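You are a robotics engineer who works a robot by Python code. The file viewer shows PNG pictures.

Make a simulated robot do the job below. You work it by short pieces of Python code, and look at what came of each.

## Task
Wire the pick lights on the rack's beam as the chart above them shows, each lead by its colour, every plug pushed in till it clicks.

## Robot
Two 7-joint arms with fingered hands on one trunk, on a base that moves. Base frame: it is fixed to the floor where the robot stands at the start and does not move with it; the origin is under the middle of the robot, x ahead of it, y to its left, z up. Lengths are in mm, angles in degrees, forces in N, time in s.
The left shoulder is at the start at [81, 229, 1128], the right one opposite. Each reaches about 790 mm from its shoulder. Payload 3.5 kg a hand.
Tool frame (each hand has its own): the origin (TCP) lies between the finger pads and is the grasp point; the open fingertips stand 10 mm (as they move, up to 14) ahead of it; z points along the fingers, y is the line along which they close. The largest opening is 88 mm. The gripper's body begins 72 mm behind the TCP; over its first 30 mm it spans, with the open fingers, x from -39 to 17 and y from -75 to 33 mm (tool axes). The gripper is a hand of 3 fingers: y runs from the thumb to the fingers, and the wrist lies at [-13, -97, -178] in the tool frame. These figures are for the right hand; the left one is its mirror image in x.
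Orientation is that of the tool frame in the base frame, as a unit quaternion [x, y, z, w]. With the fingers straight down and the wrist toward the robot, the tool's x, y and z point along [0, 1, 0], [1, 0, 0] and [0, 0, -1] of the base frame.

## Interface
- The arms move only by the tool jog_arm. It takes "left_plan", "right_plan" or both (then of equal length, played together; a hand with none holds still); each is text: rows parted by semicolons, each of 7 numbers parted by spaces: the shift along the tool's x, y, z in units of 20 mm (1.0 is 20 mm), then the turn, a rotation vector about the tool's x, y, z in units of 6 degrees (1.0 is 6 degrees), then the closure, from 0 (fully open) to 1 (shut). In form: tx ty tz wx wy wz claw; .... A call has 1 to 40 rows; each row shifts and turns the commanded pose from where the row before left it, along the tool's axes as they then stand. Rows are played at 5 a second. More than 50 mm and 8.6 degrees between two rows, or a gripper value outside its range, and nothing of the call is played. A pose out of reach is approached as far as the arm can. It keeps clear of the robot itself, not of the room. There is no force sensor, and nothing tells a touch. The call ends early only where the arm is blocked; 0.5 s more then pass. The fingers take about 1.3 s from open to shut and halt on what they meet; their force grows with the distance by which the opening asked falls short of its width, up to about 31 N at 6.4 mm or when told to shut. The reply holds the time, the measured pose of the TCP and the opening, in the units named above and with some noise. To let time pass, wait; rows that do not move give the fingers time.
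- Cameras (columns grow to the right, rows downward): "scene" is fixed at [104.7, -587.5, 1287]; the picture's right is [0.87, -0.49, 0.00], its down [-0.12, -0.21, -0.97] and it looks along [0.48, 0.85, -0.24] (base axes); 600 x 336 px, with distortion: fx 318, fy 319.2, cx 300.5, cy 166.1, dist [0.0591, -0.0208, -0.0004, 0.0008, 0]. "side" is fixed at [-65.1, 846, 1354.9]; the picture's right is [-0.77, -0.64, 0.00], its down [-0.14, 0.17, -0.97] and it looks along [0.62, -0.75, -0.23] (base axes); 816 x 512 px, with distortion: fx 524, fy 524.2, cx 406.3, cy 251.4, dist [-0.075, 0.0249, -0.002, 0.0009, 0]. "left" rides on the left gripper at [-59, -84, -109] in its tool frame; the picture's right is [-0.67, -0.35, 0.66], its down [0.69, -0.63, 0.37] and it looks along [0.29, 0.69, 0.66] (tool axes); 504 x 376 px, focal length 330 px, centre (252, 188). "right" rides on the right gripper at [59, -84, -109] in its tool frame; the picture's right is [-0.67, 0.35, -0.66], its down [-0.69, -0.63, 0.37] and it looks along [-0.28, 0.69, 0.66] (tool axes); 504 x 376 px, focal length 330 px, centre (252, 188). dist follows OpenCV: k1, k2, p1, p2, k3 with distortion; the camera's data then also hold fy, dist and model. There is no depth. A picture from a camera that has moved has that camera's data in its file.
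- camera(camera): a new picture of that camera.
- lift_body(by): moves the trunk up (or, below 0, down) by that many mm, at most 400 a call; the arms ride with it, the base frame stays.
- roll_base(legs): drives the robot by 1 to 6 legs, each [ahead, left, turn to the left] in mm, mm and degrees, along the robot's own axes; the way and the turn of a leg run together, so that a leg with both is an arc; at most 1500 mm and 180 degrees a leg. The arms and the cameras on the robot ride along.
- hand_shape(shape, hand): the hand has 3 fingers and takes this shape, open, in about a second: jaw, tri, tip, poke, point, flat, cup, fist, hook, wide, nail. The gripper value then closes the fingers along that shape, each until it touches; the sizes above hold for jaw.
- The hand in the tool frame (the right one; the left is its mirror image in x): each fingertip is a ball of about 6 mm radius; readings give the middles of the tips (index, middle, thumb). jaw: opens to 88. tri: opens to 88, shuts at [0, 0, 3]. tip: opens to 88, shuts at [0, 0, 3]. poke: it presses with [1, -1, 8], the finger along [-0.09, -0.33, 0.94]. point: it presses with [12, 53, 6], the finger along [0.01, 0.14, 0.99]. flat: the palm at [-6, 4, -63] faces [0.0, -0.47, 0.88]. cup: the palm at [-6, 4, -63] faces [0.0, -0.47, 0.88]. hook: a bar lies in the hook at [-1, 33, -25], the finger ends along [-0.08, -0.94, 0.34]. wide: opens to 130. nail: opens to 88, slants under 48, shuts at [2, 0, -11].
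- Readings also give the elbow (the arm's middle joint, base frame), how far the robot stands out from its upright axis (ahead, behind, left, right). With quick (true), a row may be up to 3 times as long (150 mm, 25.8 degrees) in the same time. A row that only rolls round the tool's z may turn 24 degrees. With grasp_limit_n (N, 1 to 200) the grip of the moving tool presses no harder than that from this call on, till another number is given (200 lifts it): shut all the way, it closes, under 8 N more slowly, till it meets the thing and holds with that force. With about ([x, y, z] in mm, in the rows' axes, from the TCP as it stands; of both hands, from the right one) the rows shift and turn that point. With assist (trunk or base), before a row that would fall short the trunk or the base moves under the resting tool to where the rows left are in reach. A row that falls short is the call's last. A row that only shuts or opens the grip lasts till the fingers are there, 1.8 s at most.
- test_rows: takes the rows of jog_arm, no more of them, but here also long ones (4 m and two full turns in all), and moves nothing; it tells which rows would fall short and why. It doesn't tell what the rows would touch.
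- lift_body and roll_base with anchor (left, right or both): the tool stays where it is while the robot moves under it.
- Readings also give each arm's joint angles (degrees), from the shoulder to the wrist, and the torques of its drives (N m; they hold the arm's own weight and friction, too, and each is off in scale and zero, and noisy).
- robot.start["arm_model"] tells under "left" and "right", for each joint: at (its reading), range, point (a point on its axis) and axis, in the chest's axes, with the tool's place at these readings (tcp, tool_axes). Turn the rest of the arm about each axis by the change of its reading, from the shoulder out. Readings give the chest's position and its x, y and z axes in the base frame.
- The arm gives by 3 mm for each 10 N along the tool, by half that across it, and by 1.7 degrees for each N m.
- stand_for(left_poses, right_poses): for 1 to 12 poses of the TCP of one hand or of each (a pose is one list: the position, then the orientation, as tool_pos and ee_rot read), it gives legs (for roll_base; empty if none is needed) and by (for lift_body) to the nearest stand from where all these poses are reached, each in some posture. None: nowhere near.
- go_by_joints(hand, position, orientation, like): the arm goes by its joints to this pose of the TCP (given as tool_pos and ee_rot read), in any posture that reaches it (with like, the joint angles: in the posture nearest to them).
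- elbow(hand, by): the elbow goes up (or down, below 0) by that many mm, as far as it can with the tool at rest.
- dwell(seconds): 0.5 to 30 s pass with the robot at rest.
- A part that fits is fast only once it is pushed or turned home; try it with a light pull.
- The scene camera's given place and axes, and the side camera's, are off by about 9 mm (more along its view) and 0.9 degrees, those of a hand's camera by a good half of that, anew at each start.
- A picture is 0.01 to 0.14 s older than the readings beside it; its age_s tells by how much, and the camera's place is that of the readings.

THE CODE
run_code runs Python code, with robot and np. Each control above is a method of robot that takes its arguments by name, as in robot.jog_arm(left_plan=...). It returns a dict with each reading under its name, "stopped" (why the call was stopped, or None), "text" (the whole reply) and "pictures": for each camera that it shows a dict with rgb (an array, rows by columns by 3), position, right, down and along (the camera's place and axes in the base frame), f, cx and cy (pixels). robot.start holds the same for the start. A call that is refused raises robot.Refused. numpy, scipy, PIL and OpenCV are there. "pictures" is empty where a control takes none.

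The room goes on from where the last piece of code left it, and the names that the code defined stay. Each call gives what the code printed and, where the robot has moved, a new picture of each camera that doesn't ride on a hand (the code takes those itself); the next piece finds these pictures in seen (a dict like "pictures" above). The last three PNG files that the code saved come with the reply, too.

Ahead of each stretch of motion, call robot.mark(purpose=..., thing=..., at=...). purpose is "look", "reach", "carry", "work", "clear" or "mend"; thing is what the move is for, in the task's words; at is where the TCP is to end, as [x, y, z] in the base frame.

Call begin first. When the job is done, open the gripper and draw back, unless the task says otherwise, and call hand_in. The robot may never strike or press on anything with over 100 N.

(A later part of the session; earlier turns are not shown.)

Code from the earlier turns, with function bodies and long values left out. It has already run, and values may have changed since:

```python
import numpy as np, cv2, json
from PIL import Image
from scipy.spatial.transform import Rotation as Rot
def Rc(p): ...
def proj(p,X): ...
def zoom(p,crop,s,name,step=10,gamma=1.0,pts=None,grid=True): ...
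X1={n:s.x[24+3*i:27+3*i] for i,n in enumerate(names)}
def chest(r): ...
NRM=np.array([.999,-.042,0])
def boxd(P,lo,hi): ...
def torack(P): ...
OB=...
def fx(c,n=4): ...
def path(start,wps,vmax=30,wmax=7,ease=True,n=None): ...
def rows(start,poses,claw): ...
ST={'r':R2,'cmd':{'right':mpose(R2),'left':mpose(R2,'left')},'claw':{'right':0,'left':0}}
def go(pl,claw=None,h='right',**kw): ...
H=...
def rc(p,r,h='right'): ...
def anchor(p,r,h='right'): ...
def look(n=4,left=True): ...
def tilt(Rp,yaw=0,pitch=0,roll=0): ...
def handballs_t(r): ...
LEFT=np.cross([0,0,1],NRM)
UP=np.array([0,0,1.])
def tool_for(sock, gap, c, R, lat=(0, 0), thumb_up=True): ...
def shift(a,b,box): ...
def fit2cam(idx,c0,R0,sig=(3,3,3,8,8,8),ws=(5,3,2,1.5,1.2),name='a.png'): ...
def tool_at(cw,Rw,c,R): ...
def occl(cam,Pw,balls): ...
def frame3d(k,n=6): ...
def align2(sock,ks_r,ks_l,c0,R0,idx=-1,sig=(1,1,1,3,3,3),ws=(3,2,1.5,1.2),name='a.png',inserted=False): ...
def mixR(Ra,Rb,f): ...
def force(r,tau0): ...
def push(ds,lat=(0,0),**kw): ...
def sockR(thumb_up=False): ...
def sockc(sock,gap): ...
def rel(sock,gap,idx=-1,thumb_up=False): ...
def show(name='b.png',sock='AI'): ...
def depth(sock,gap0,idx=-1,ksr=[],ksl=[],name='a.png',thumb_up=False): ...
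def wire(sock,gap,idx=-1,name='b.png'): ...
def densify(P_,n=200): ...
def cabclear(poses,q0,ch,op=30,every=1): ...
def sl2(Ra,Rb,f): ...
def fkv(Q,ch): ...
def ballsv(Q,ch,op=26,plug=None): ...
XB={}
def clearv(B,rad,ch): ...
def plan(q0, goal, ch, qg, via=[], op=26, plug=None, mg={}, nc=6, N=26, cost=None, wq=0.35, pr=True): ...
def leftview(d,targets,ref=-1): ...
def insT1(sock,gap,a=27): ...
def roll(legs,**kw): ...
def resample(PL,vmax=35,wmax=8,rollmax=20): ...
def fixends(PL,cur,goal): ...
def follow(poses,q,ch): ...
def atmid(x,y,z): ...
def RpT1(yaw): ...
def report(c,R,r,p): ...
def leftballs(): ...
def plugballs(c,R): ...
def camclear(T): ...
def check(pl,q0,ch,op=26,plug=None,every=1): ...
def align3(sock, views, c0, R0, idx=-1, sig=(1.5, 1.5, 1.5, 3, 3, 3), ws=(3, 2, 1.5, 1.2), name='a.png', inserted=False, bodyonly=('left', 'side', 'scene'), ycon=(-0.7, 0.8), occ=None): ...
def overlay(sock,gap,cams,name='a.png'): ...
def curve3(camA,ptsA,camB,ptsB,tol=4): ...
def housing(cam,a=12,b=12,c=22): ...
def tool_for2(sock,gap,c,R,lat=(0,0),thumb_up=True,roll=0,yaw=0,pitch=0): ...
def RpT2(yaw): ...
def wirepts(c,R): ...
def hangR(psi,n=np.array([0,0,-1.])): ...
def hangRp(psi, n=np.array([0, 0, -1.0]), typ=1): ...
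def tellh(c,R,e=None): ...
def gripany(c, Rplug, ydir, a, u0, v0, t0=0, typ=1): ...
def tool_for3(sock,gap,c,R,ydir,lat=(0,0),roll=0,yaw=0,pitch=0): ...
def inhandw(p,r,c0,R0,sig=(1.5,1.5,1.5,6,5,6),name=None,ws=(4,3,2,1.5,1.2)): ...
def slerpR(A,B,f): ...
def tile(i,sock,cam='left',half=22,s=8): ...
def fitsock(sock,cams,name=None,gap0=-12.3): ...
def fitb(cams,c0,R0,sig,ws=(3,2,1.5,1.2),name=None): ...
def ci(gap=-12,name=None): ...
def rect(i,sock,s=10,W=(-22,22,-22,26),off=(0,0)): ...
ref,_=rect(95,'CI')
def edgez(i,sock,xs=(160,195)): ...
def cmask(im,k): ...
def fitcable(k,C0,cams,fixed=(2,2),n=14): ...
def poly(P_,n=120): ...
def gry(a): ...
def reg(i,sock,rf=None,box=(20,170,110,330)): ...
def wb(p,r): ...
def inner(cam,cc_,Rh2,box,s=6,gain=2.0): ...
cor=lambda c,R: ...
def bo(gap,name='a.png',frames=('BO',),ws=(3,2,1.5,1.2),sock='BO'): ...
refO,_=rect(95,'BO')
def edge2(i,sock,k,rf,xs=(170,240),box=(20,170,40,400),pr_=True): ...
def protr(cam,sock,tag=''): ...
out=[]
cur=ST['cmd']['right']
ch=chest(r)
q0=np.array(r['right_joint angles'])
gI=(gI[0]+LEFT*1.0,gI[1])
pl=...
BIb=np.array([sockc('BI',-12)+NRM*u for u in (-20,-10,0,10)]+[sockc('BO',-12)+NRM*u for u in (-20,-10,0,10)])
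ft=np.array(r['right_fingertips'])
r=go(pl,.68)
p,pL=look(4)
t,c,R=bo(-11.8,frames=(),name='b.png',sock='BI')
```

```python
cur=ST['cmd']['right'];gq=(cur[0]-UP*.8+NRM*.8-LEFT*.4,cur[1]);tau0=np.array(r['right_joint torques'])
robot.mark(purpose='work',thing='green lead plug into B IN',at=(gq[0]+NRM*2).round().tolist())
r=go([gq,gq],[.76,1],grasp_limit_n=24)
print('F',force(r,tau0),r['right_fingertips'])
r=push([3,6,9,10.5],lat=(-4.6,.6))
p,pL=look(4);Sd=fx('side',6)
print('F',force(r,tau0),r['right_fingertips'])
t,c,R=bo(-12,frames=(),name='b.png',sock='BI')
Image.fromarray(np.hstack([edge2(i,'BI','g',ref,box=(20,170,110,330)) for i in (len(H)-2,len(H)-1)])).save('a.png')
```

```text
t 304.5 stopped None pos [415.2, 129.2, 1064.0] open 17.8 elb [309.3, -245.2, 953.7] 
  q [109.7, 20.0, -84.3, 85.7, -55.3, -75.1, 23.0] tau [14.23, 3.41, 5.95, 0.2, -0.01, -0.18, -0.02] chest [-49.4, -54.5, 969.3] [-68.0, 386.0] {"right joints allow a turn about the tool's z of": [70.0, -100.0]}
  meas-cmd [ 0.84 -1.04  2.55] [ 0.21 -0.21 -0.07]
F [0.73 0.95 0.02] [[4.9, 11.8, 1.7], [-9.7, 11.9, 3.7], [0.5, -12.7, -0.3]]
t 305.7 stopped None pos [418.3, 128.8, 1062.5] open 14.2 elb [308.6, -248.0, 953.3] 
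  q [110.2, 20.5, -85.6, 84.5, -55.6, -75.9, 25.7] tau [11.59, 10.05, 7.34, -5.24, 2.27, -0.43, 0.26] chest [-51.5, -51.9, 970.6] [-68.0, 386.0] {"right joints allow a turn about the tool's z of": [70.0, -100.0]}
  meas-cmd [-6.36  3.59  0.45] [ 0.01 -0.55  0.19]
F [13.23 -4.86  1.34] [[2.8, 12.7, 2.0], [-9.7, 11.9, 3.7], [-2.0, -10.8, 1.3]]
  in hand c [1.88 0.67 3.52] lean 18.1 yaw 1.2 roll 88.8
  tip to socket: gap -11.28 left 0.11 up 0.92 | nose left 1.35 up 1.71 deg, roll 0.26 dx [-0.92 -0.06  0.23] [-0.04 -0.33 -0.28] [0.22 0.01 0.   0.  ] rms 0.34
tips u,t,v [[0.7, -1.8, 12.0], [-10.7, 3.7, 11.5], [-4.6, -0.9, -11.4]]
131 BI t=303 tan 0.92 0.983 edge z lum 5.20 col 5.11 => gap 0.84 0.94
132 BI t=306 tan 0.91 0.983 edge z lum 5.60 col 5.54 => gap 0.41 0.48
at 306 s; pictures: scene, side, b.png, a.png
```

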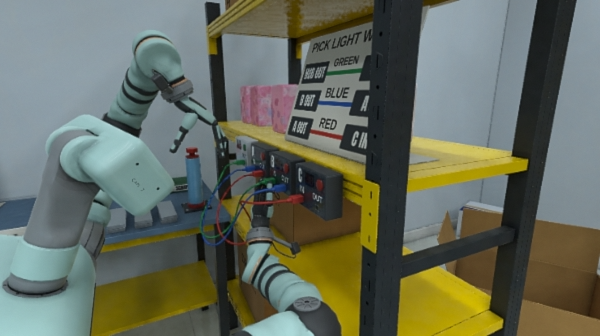

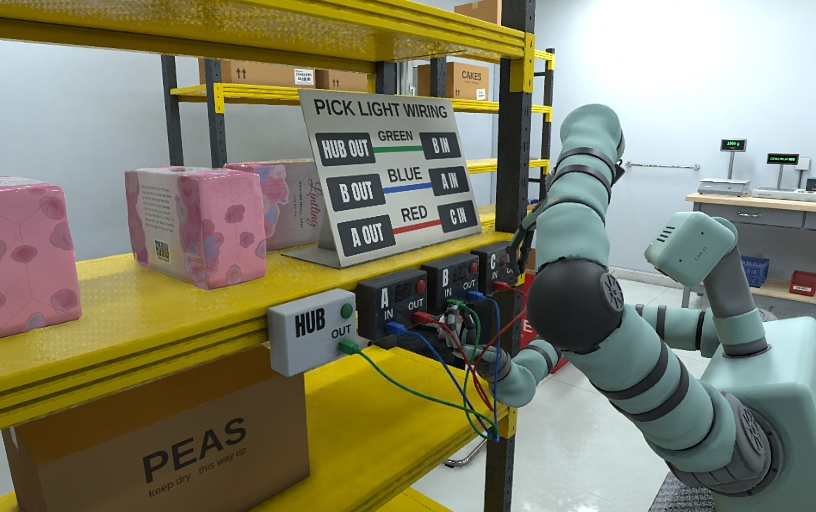

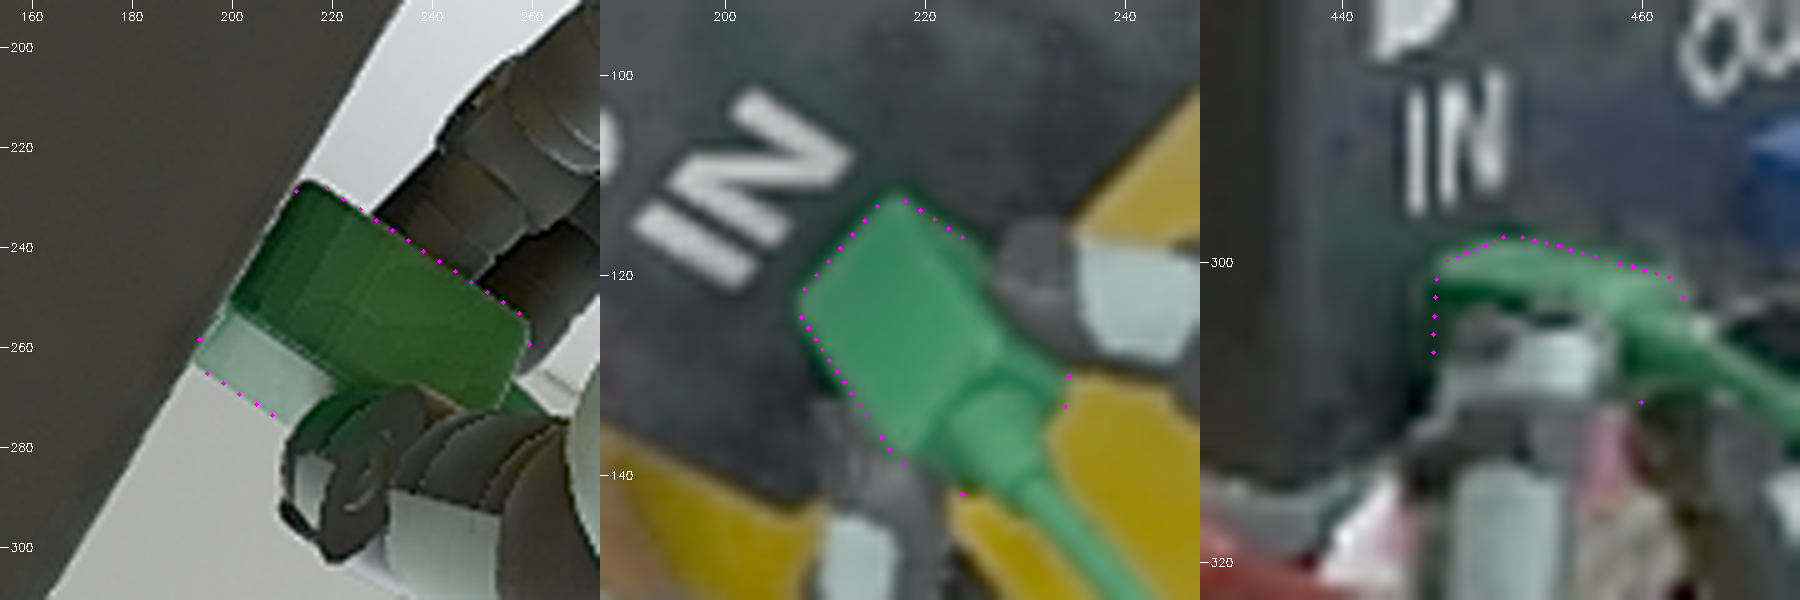

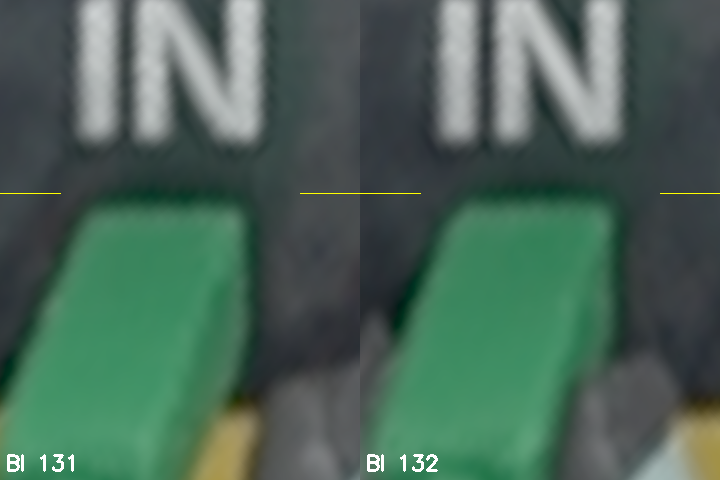

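```python
r=push([2,3.7,4.8],lat=(-.3,.5))
p,pL=look(4);Sd=fx('side',6)
print('F',force(r,tau0),r['right_fingertips'])
t,c,R=bo(-12,frames=(),name='b.png',sock='BI')
Image.fromarray(np.hstack([edge2(i,'BI','g',ref,box=(20,170,110,330)) for i in (len(H)-3,len(H)-2,len(H)-1)])).save('a.png')
```

```text
t 306.6 stopped None pos [420.6, 128.0, 1062.9] open 14.3 elb [305.3, -245.3, 956.4] 
  q [110.2, 20.4, -85.7, 83.6, -56.3, -75.7, 26.7] tau [11.19, 14.07, 8.78, -7.86, 3.58, -0.13, 0.4] chest [-52.8, -52.0, 970.5] [-68.0, 386.0] {"right joints allow a turn about the tool's z of": [60.0, -100.0]}
  meas-cmd [-8.84  3.29  0.35] [ 0.15 -0.56  0.4 ]
F [21.46 -5.11  4.34] [[0.6, 12.3, 2.6], [-9.7, 11.9, 3.7], [-3.4, -9.8, 0.8]]
  in hand c [-0.63  1.05  2.87] lean 17.9 yaw 0.1 roll 89.7
  tip to socket: gap -11.37 left 0.56 up 0.92 | nose left 0.55 up 1.54 deg, roll 0.39 dx [ 0.08 -0.25  1.18] [-0.16  0.05 -0.26] [ 0.04 -0.08  0.    0.  ] rms 0.37
tips u,t,v [[1.1, -0.7, 11.2], [-8.4, 3.5, 10.9], [-3.3, -1.1, -10.8]]
131 BI t=303 tan 0.92 0.983 edge z lum 5.20 col 5.11 => gap 0.84 0.94
132 BI t=306 tan 0.91 0.983 edge z lum 5.60 col 5.54 => gap 0.41 0.48
133 BI t=307 tan 0.91 0.983 edge z lum 5.83 col 5.80 => gap 0.16 0.19
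at 307 s; pictures: scene, side, b.png, a.png
```

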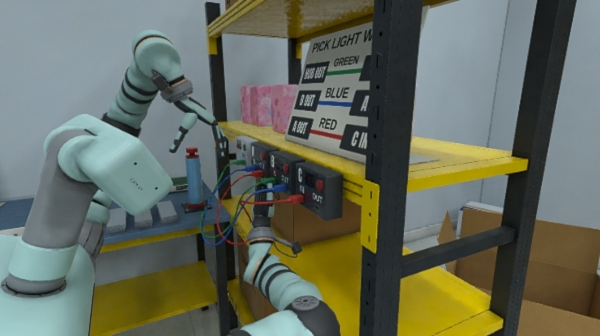

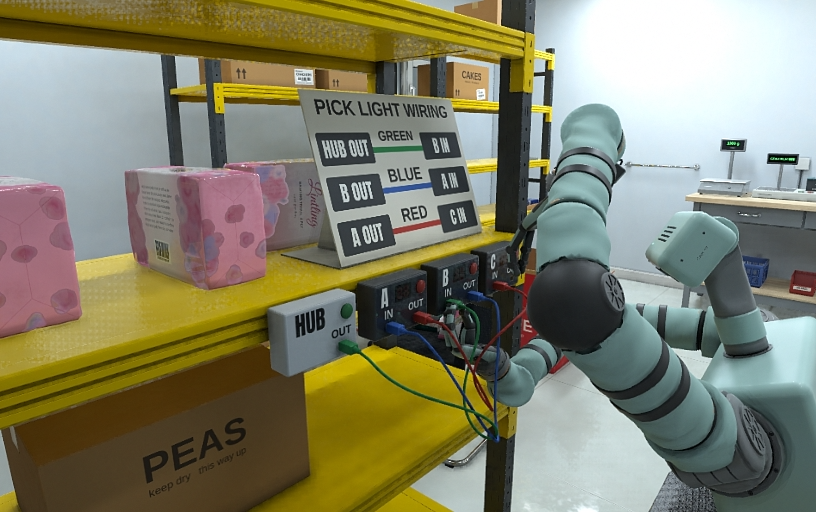

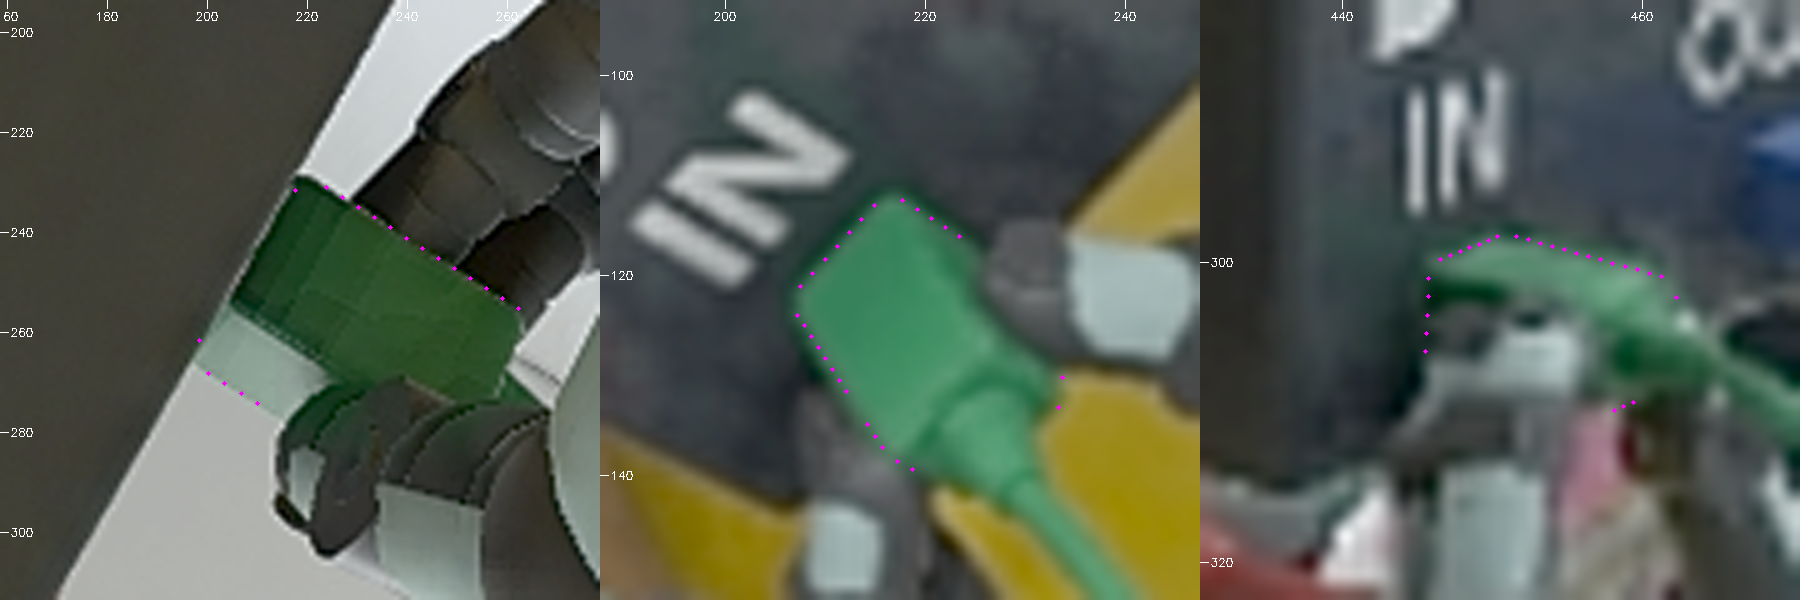

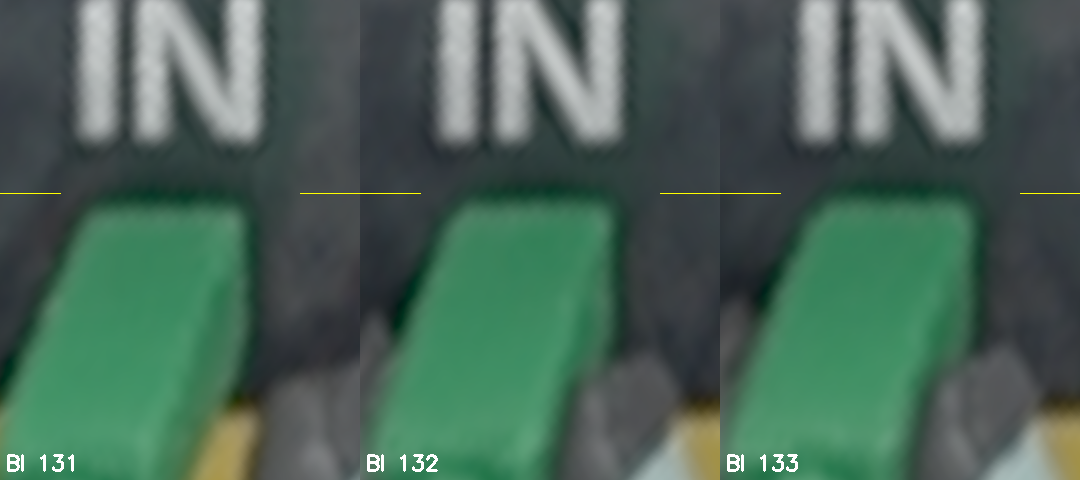

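```python
cur=ST['cmd']['right']
u1=(cur[0]-NRM*5+LEFT*1.8-UP*.4,cur[1]);u2=(cur[0]-NRM*11+LEFT*4-UP*.8,cur[1])
end=(u2[0]-UP*34-NRM*11,u2[1])
pl=[u1,u2,u2]+path(u2,[(u2[0]-UP*15-NRM*4,u2[1]),end],vmax=15)
robot.mark(purpose='clear',thing='green lead plug in B IN',at=end[0].round().tolist())
r=go(pl,[1,1]+[.68]*(len(pl)-2))
p,pL=look(8);Sd=fx('side',6);Sc=fx('scene',4)
o=[edge2(len(H)-1,'BO','b',refO),edge2(len(H)-1,'BI','g',ref,box=(20,170,110,330))]
cam=rc(p,r);print('cam to plane',(cam['position']-X1['BO'])@NRM)
for i in (131,len(H)-1):
    for s_ in ['BI','AO','AI','HO']: protr(rc(H[i][0],H[i][1]),s_,str(i))
Image.fromarray(np.hstack([cv2.resize(p['rgb'],None,fx=1.8,fy=1.8,interpolation=cv2.INTER_CUBIC),cv2.resize(pL['rgb'],None,fx=1.8,fy=1.8,interpolation=cv2.INTER_CUBIC)])).save('b.png')
out=[]
for s_,half in [('BI',30),('AO',25),('AI',20),('HO',15)]:
    u=proj(cam,X1[s_]-NRM*6)[0].round().astype(int);u=np.clip(u,half,[504-half,376-half])
    out.append(zoom(cam,(u[0]-half,u[1]-half,u[0]+half,u[1]+half),300//half,None,gamma=.55,step=10))
Image.fromarray(np.vstack([np.hstack(out[:2]),np.hstack(out[2:])])).save('c.png')
Image.fromarray(np.hstack([zoom(Sd,(330,270,570,512),4,None,step=20,gamma=.8)[:960],zoom(Sc,(190,144,330,336),5,None,step=20,gamma=.8)[:960]])).save('a.png')
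```

```text
t 309.1 stopped None pos [408.6, 129.2, 1029.5] open 28.1 elb [304.8, -241.3, 931.0] 
  q [106.2, 18.6, -86.3, 85.0, -57.6, -78.1, 24.0] tau [13.97, 2.43, 5.89, 0.21, -0.15, -0.35, 0.0] chest [-49.5, -52.6, 970.0] [-68.0, 386.0] {"right joints allow a turn about the tool's z of": [70.0, -100.0]}
  meas-cmd [ 0.97 -0.42  1.75] [ 0.06 -0.32 -0.28]
134 BO t=309 tan 0.92 0.992 edge z lum 5.58 col 5.69 => gap 0.43 0.31
134 BI t=309 tan 0.92 0.979 edge z lum 5.76 col 5.72 => gap 0.23 0.28
cam to plane -2.6914721229856475
131 BI dist 149 panel 0.06 rear top-right 28.64 bottom-left 26.62  mean 27.63
131 AO dist 208 panel -0.38 rear top-right 22.92 bottom-left 26.47  mean 24.69
131 AI dist 261 panel -0.57 rear top-right 25.97 bottom-left 26.44  mean 26.21
131 HO dist 348 panel -0.87 rear top-right 26.18 bottom-left 26.10  mean 26.14
134 BI dist 181 panel -0.89 rear top-right 26.31 bottom-left 25.82  mean 26.07
134 AO dist 233 panel -1.46 rear top-right 25.46 bottom-left 26.48  mean 25.97
134 AI dist 282 panel -1.78 rear top-right 26.24 bottom-left 26.35  mean 26.29
134 HO dist 365 panel -2.14 rear top-right 26.22 bottom-left 26.33  mean 26.28
at 309 s; pictures: scene, side, b.png, c.png, a.png
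```

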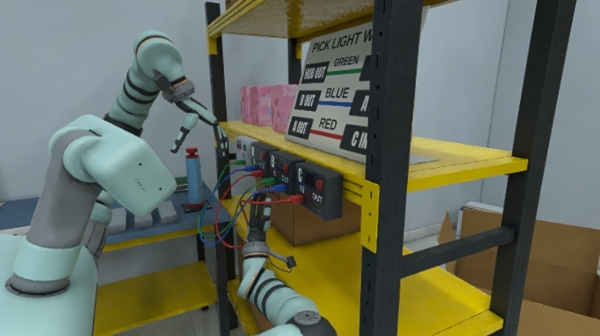

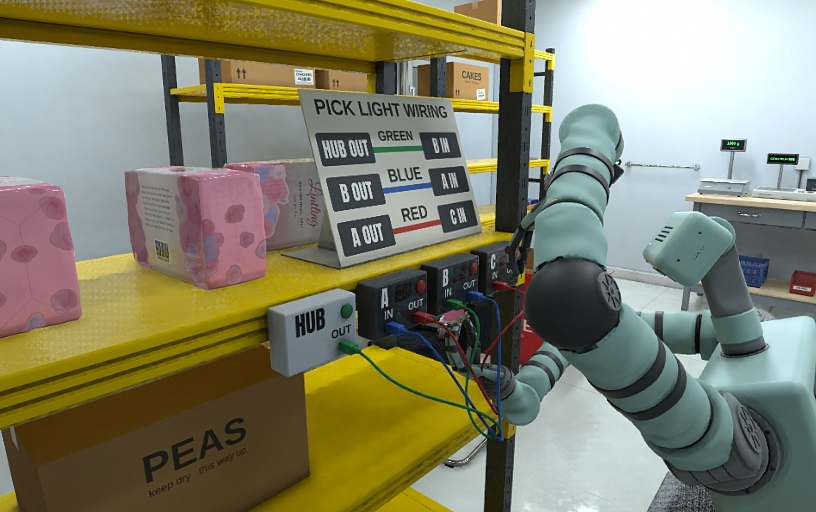

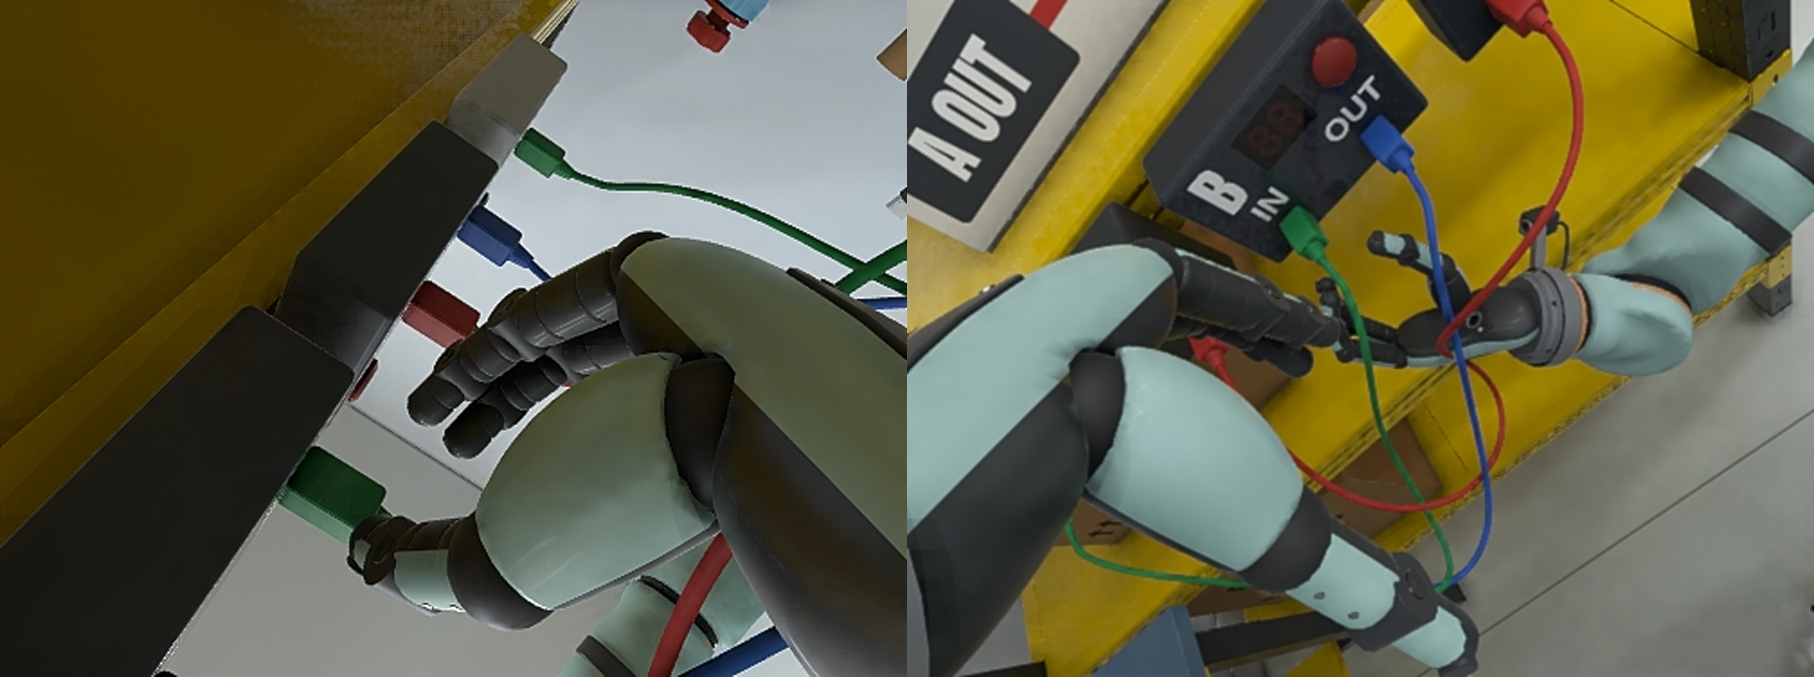

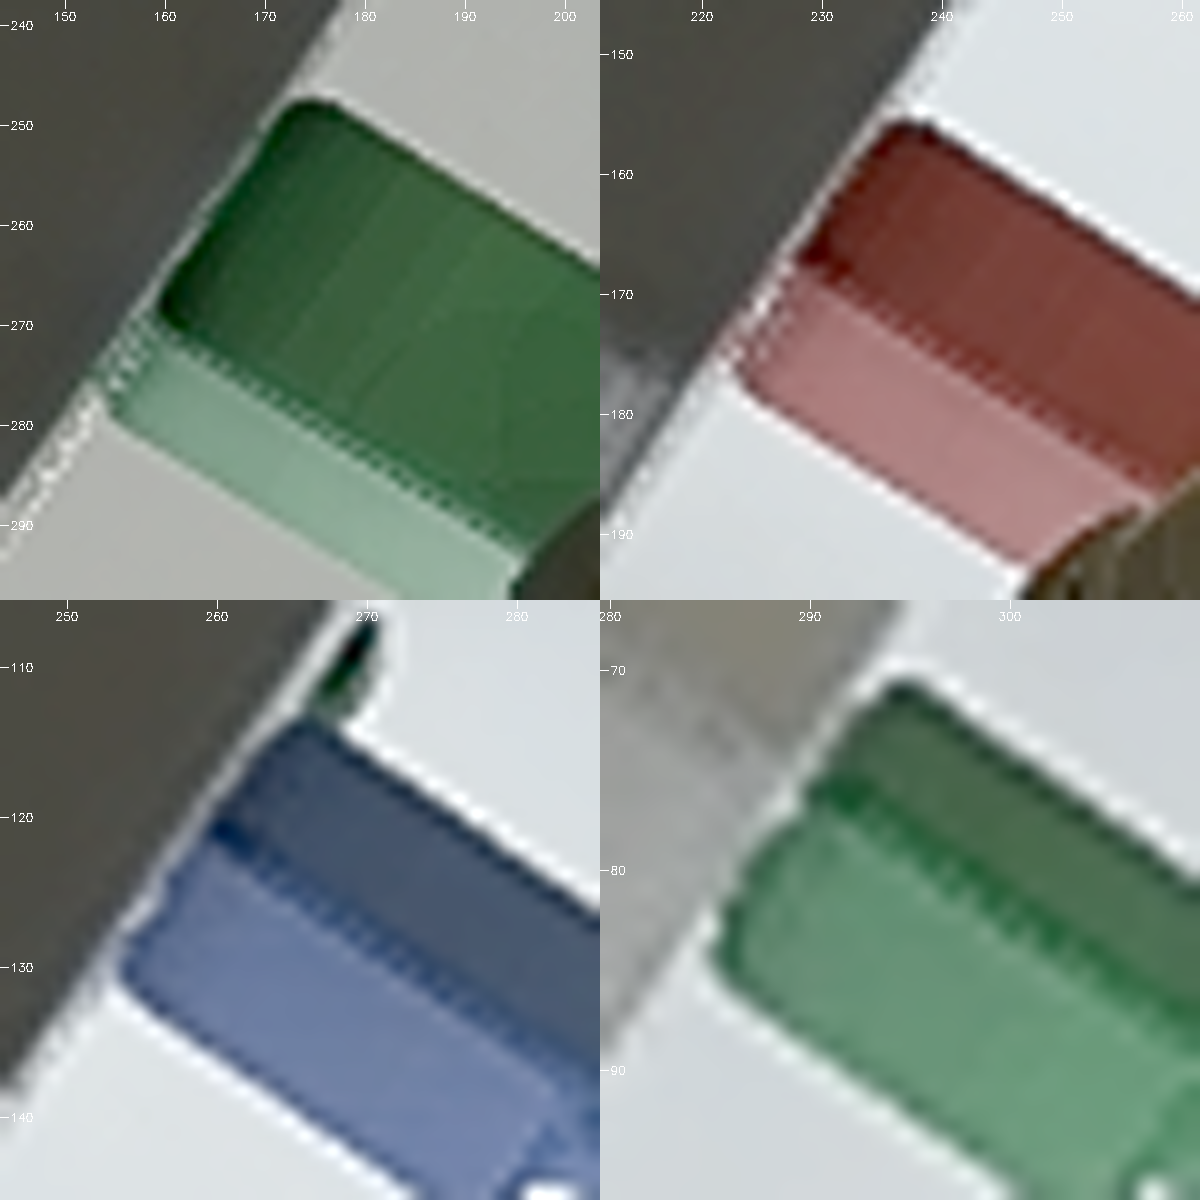

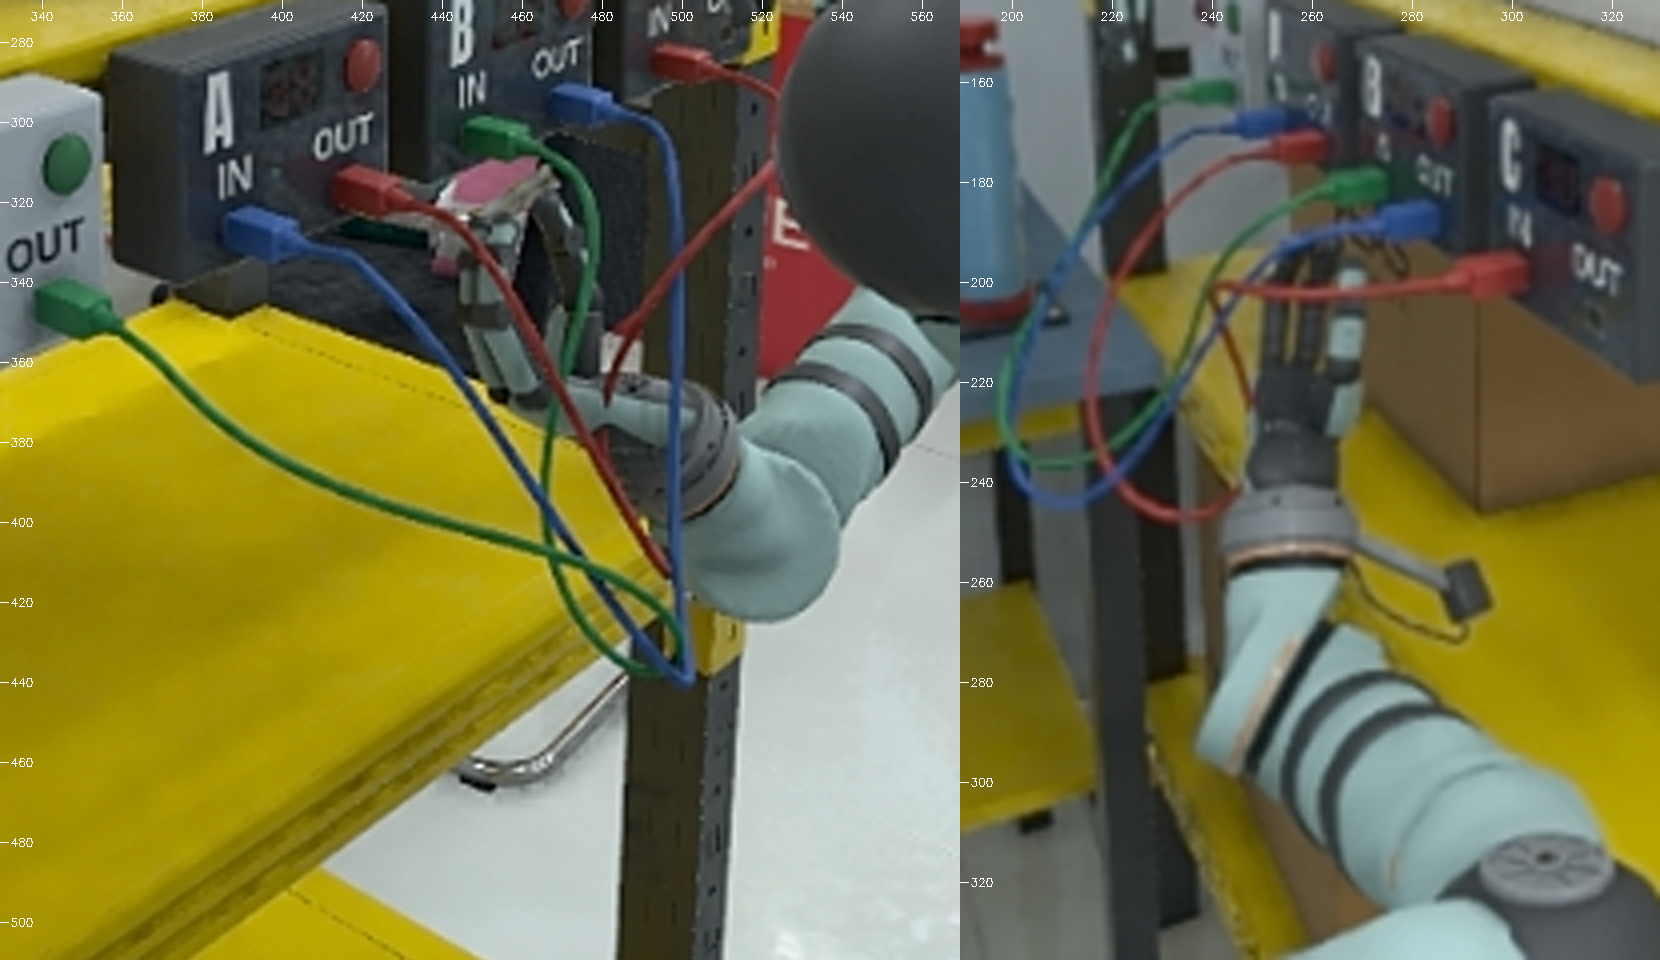

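```python
anchor(p,r);cur=ST['cmd']['right'];ch=chest(r);q0=np.array(r['right_joint angles']);XB['left']=leftballs()
Rend=Rot.from_rotvec(np.radians([0,32,0])).as_matrix()@cur[1]
wps=[(np.array([410,116,985.]),cur[1]),(np.array([403,50,925.]),slerpR(cur[1],Rend,.1)),(np.array([368,-25,868.]),slerpR(cur[1],Rend,.4)),(np.array([275,-85,830.]),Rend)]
pl=path(cur,wps,vmax=30,wmax=6);n=len(pl);check(pl,q0,ch,op=40,every=2)
cl=np.r_[[.68]*(n-6),np.linspace(.58,0,6)]
print(robot.test_rows(right_plan=rows(cur,pl,cl))['text'][:40])
robot.mark(purpose='clear',thing='wired pick lights',at=wps[-1][0].round().tolist())
r=go(pl+[pl[-1]],np.r_[cl,0])
p,pL=look(8);Sd=fx('side',8);Sc=fx('scene',6)
Image.fromarray(np.hstack([cv2.resize(p['rgb'],None,fx=1.8,fy=1.8,interpolation=cv2.INTER_CUBIC),cv2.resize(pL['rgb'],None,fx=1.8,fy=1.8,interpolation=cv2.INTER_CUBIC)])).save('b.png')
Image.fromarray(np.hstack([zoom(Sd,(260,80,580,480),3,None,grid=False,gamma=.85)[:1150],zoom(Sc,(185,100,345,330),5,None,grid=False,gamma=.8)[:1150]])).save('a.png')
print(r['left_opening'],r['right_opening'])
```

```text
0 [ 409.  126. 1013.] [104.  18. -87.  84. -59. -79.  26.] e0 elb [ 306. -243.  921.] [('red', -11), ('units', 31), ('green', 39)]
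2 [409. 100. 965.] [ 99.  20. -90.  85. -63. -83.  29.] e0 elb [ 302. -262.  892.] [('red', -8), ('lower', 70), ('green', 75)]
4 [404.  57. 930.] [ 94.  26. -92.  91. -65. -87.  30.] e0 elb [ 298. -302.  875.] [('red', 22), ('lower', 43), ('post', 91)]
6 [391.  14. 896.] [ 89.  32. -94.  99. -65. -89.  31.] e0 elb [ 287. -341.  858.] [('lower', 41), ('red', 59), ('post', 86)]
8 [367. -27. 867.] [ 83.  38. -96. 108. -65. -92.  30.] e0 elb [ 270. -380.  843.] [('lower', 73), ('post', 83), ('red', 100)]
10 [327. -60. 845.] [ 77.  44. -99. 121. -62. -93.  27.] e0 elb [ 249. -413.  829.] [('post', 128), ('lower', 131), ('red', 142)]
12 [284. -81. 832.] [  72.   46. -102.  131.  -60.  -96.   22.] e0 elb [ 228. -433.  814.] [('trunk', 135), ('post', 171), ('lower', 178)]
13 [275. -85. 830.] [  71.   46. -103.  133.  -60.  -96.   21.] e0 elb [ 224. -436.  810.] [('trunk', 123), ('post', 178), ('lower', 186)]
every row is in reach
right fingertips a
t 313.1 stopped None pos [274.5, -85.3, 830.4] open 85.4 elb [225.3, -438.4, 810.3] 
  q [71.3, 46.2, -103.0, 133.3, -59.7, -96.2, 20.9] tau [7.6, 2.23, 3.23, 3.59, -0.45, -0.34, -0.06] chest [-49.8, -53.6, 970.6] [-68.0, 386.0] {"right joints allow a turn about the tool's z of": [110.0, -240.0]}
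  meas-cmd [-0.5 -0.3  0.4] [0.12 0.31 0.19]
87.6 85.4
at 313 s; pictures: scene, side, b.png, a.png
```

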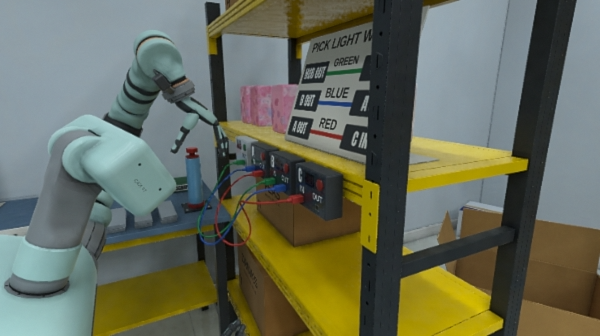

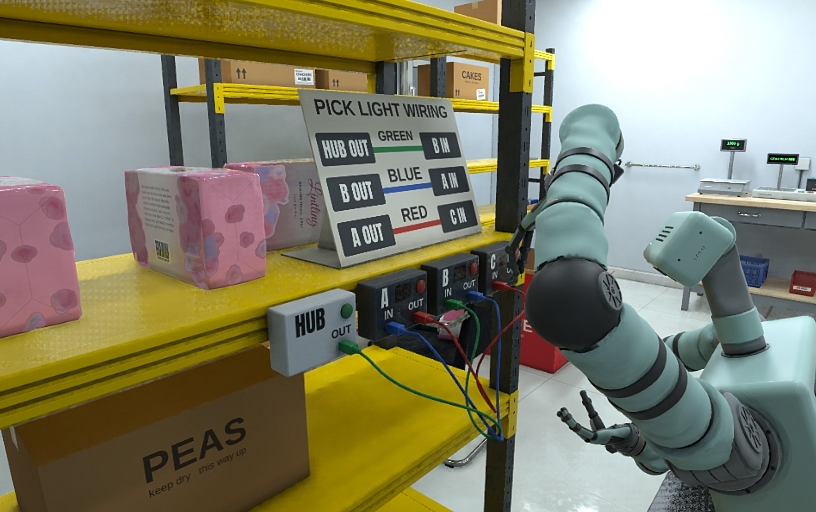

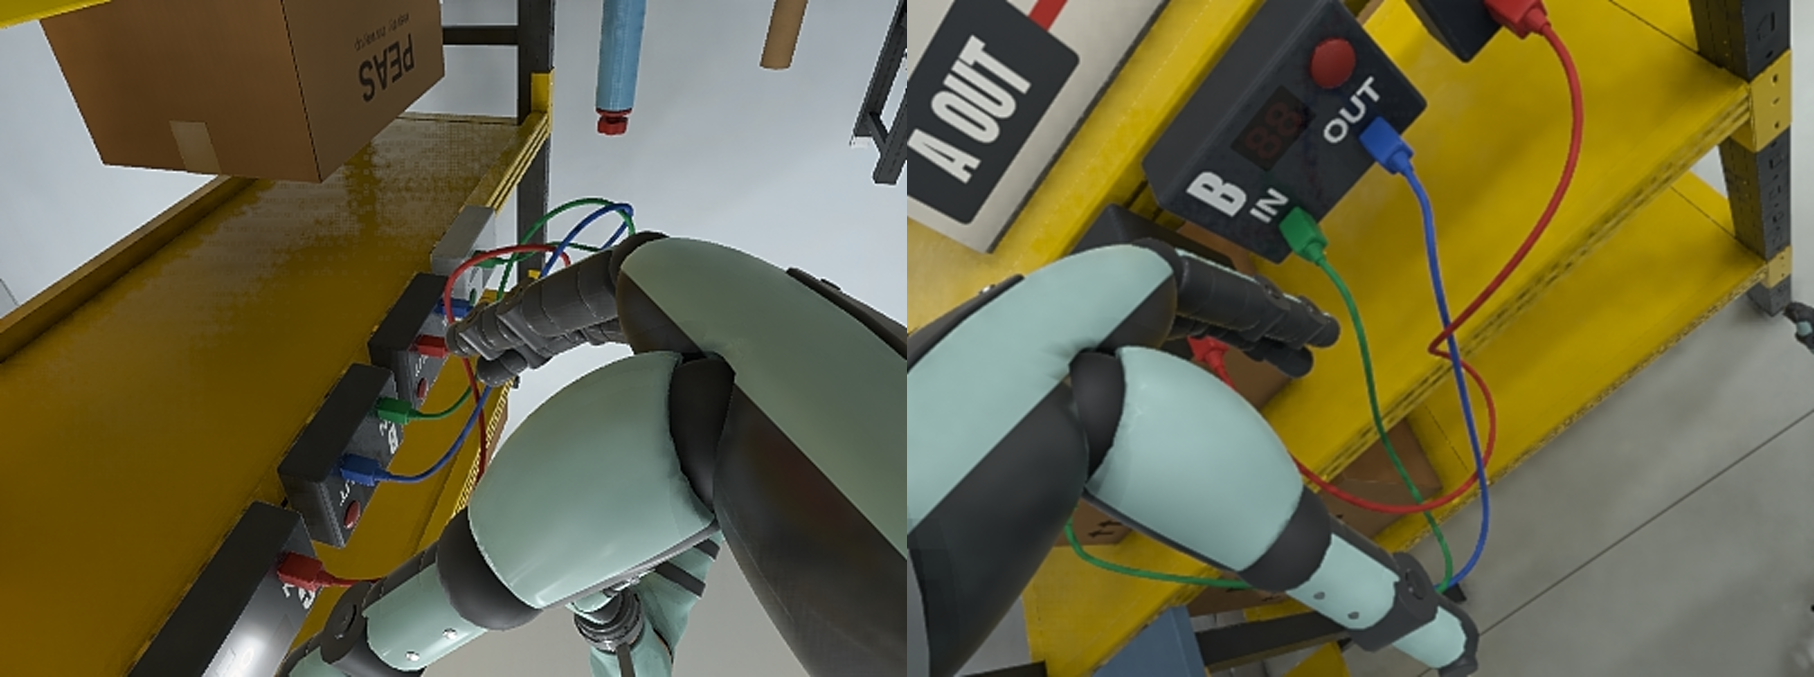

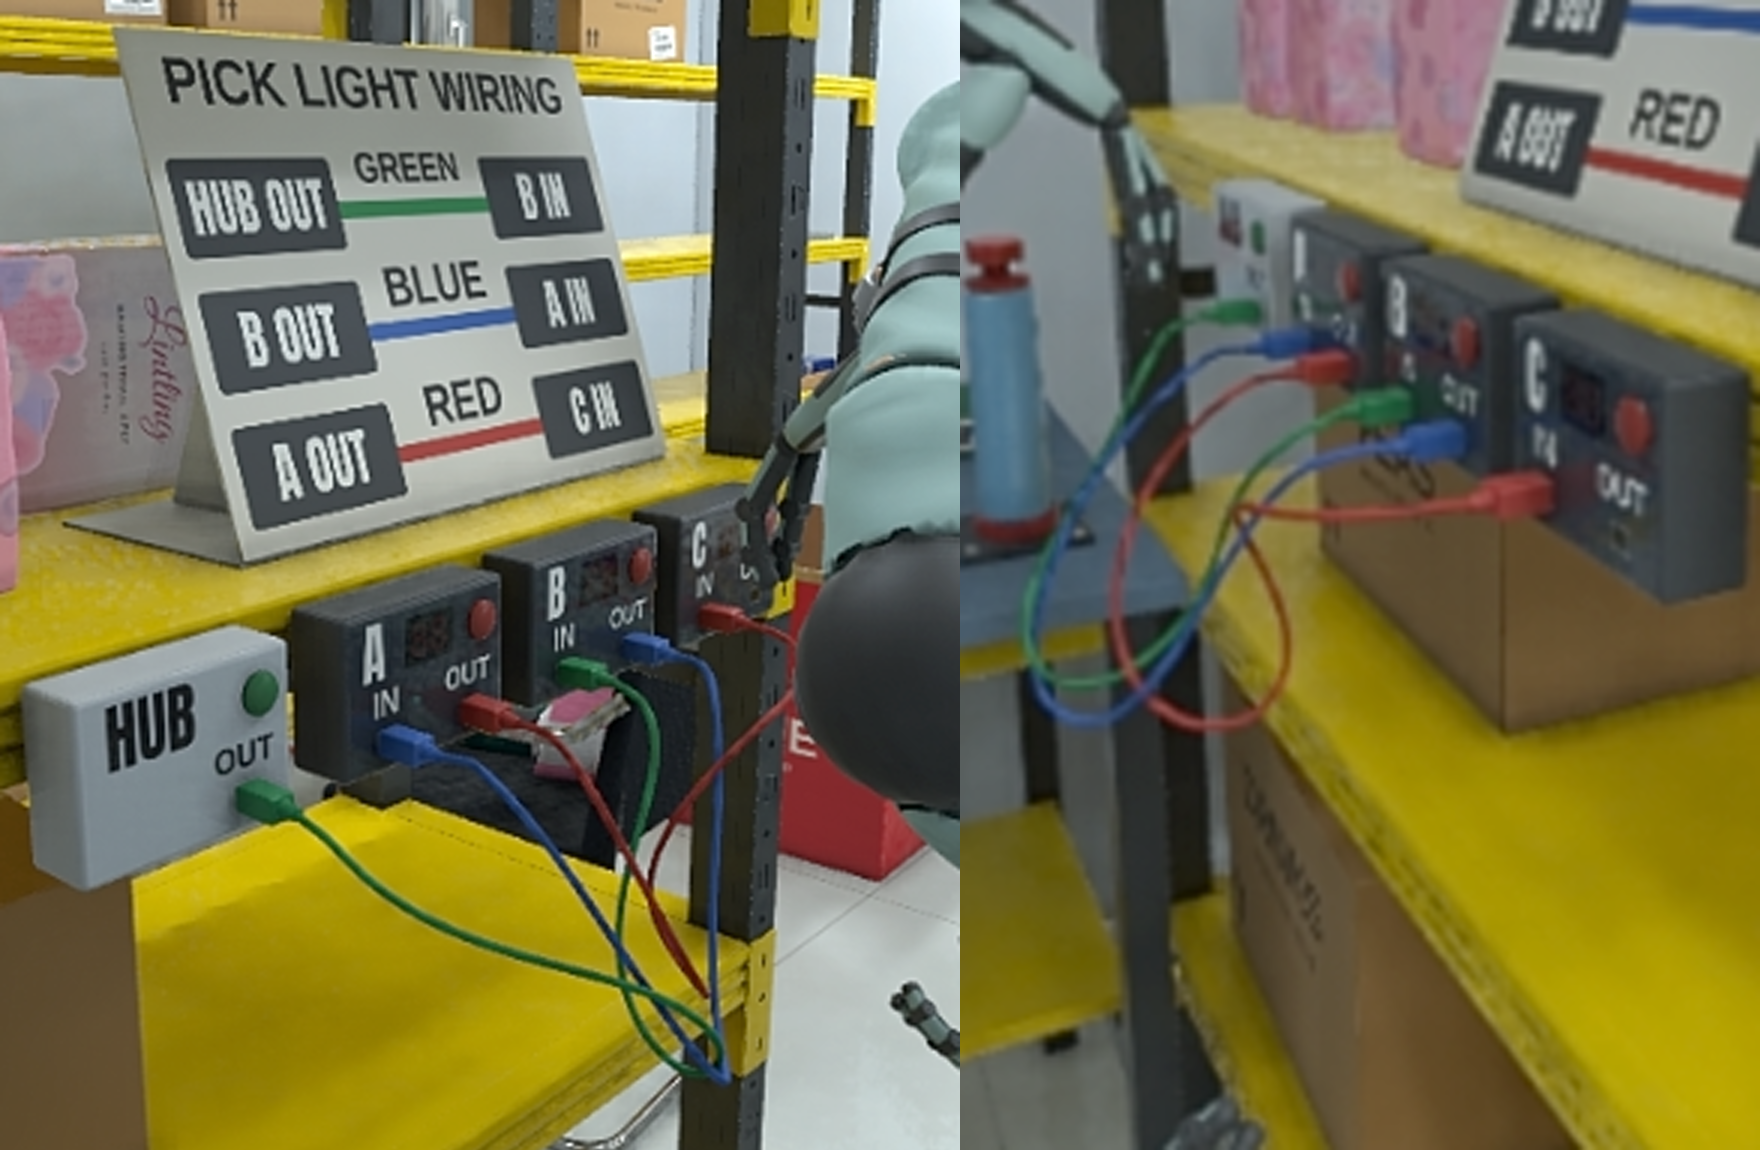

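```python
i=len(H)-1
edge2(i,'BO','b',refO);edge2(i,'BI','g',ref,box=(20,170,110,330))
camR=rc(p,r);camL=rc(pL,r,'left');L=[]
for s_ in ['HO','AI','AO','BI','BO','CI']:
    cams=[Sd]+([camR] if s_ in('BI','BO','CI') else [rc(H[134][0],H[134][1])] if s_!='AO' else [rc(H[130][0],H[130][1])])+([camL] if s_ in('BI','BO') else [])
    fitsock(s_,cams,L)
while len(L)%5: L.append(L[0]*0)
Image.fromarray(np.vstack([np.hstack(L[k:k+5]) for k in range(0,len(L),5)])).save('a.png')
s0=robot.start['pictures']
Image.fromarray(np.vstack([np.hstack([s0['side']['rgb'],Sd['rgb']]),np.hstack([cv2.resize(s0['scene']['rgb'],(816,457)),cv2.resize(Sc['rgb'],(816,457))])])).save('b.png')
BL=leftballs();print('left hand to units',round((boxd(torack(BL[:,:3]),*OB['units'])-BL[:,3]).min()))
```

```text
135 BO t=313 tan 0.92 0.991 edge z lum 5.56 col 5.68 => gap 0.45 0.33
135 BI t=313 tan 0.92 0.984 edge z lum 5.42 col 5.37 => gap 0.60 0.66
HO front face gap -1.18 left -0.66 up -0.33 | nose left 1.09 up 1.06 roll -0.35 0.14
AI front face gap -0.73 left -0.16 up -0.04 | nose left 2.42 up 1.91 roll -1.39 0.13
AO front face gap -0.94 left 0.72 up -0.32 | nose left 1.74 up 2.95 roll 2.55 0.28
BI front face gap -0.18 left 0.05 up -0.19 | nose left -0.51 up -0.78 roll 1.41 0.22
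BO front face gap 0.11 left -0.39 up -0.17 | nose left -1.12 up 0.06 roll 0.77 0.21
CI front face gap 0.31 left -0.71 up -0.42 | nose left -0.40 up -0.24 roll 1.17 0.27
left hand to units 108
at 313 s; pictures: a.png, b.png
```

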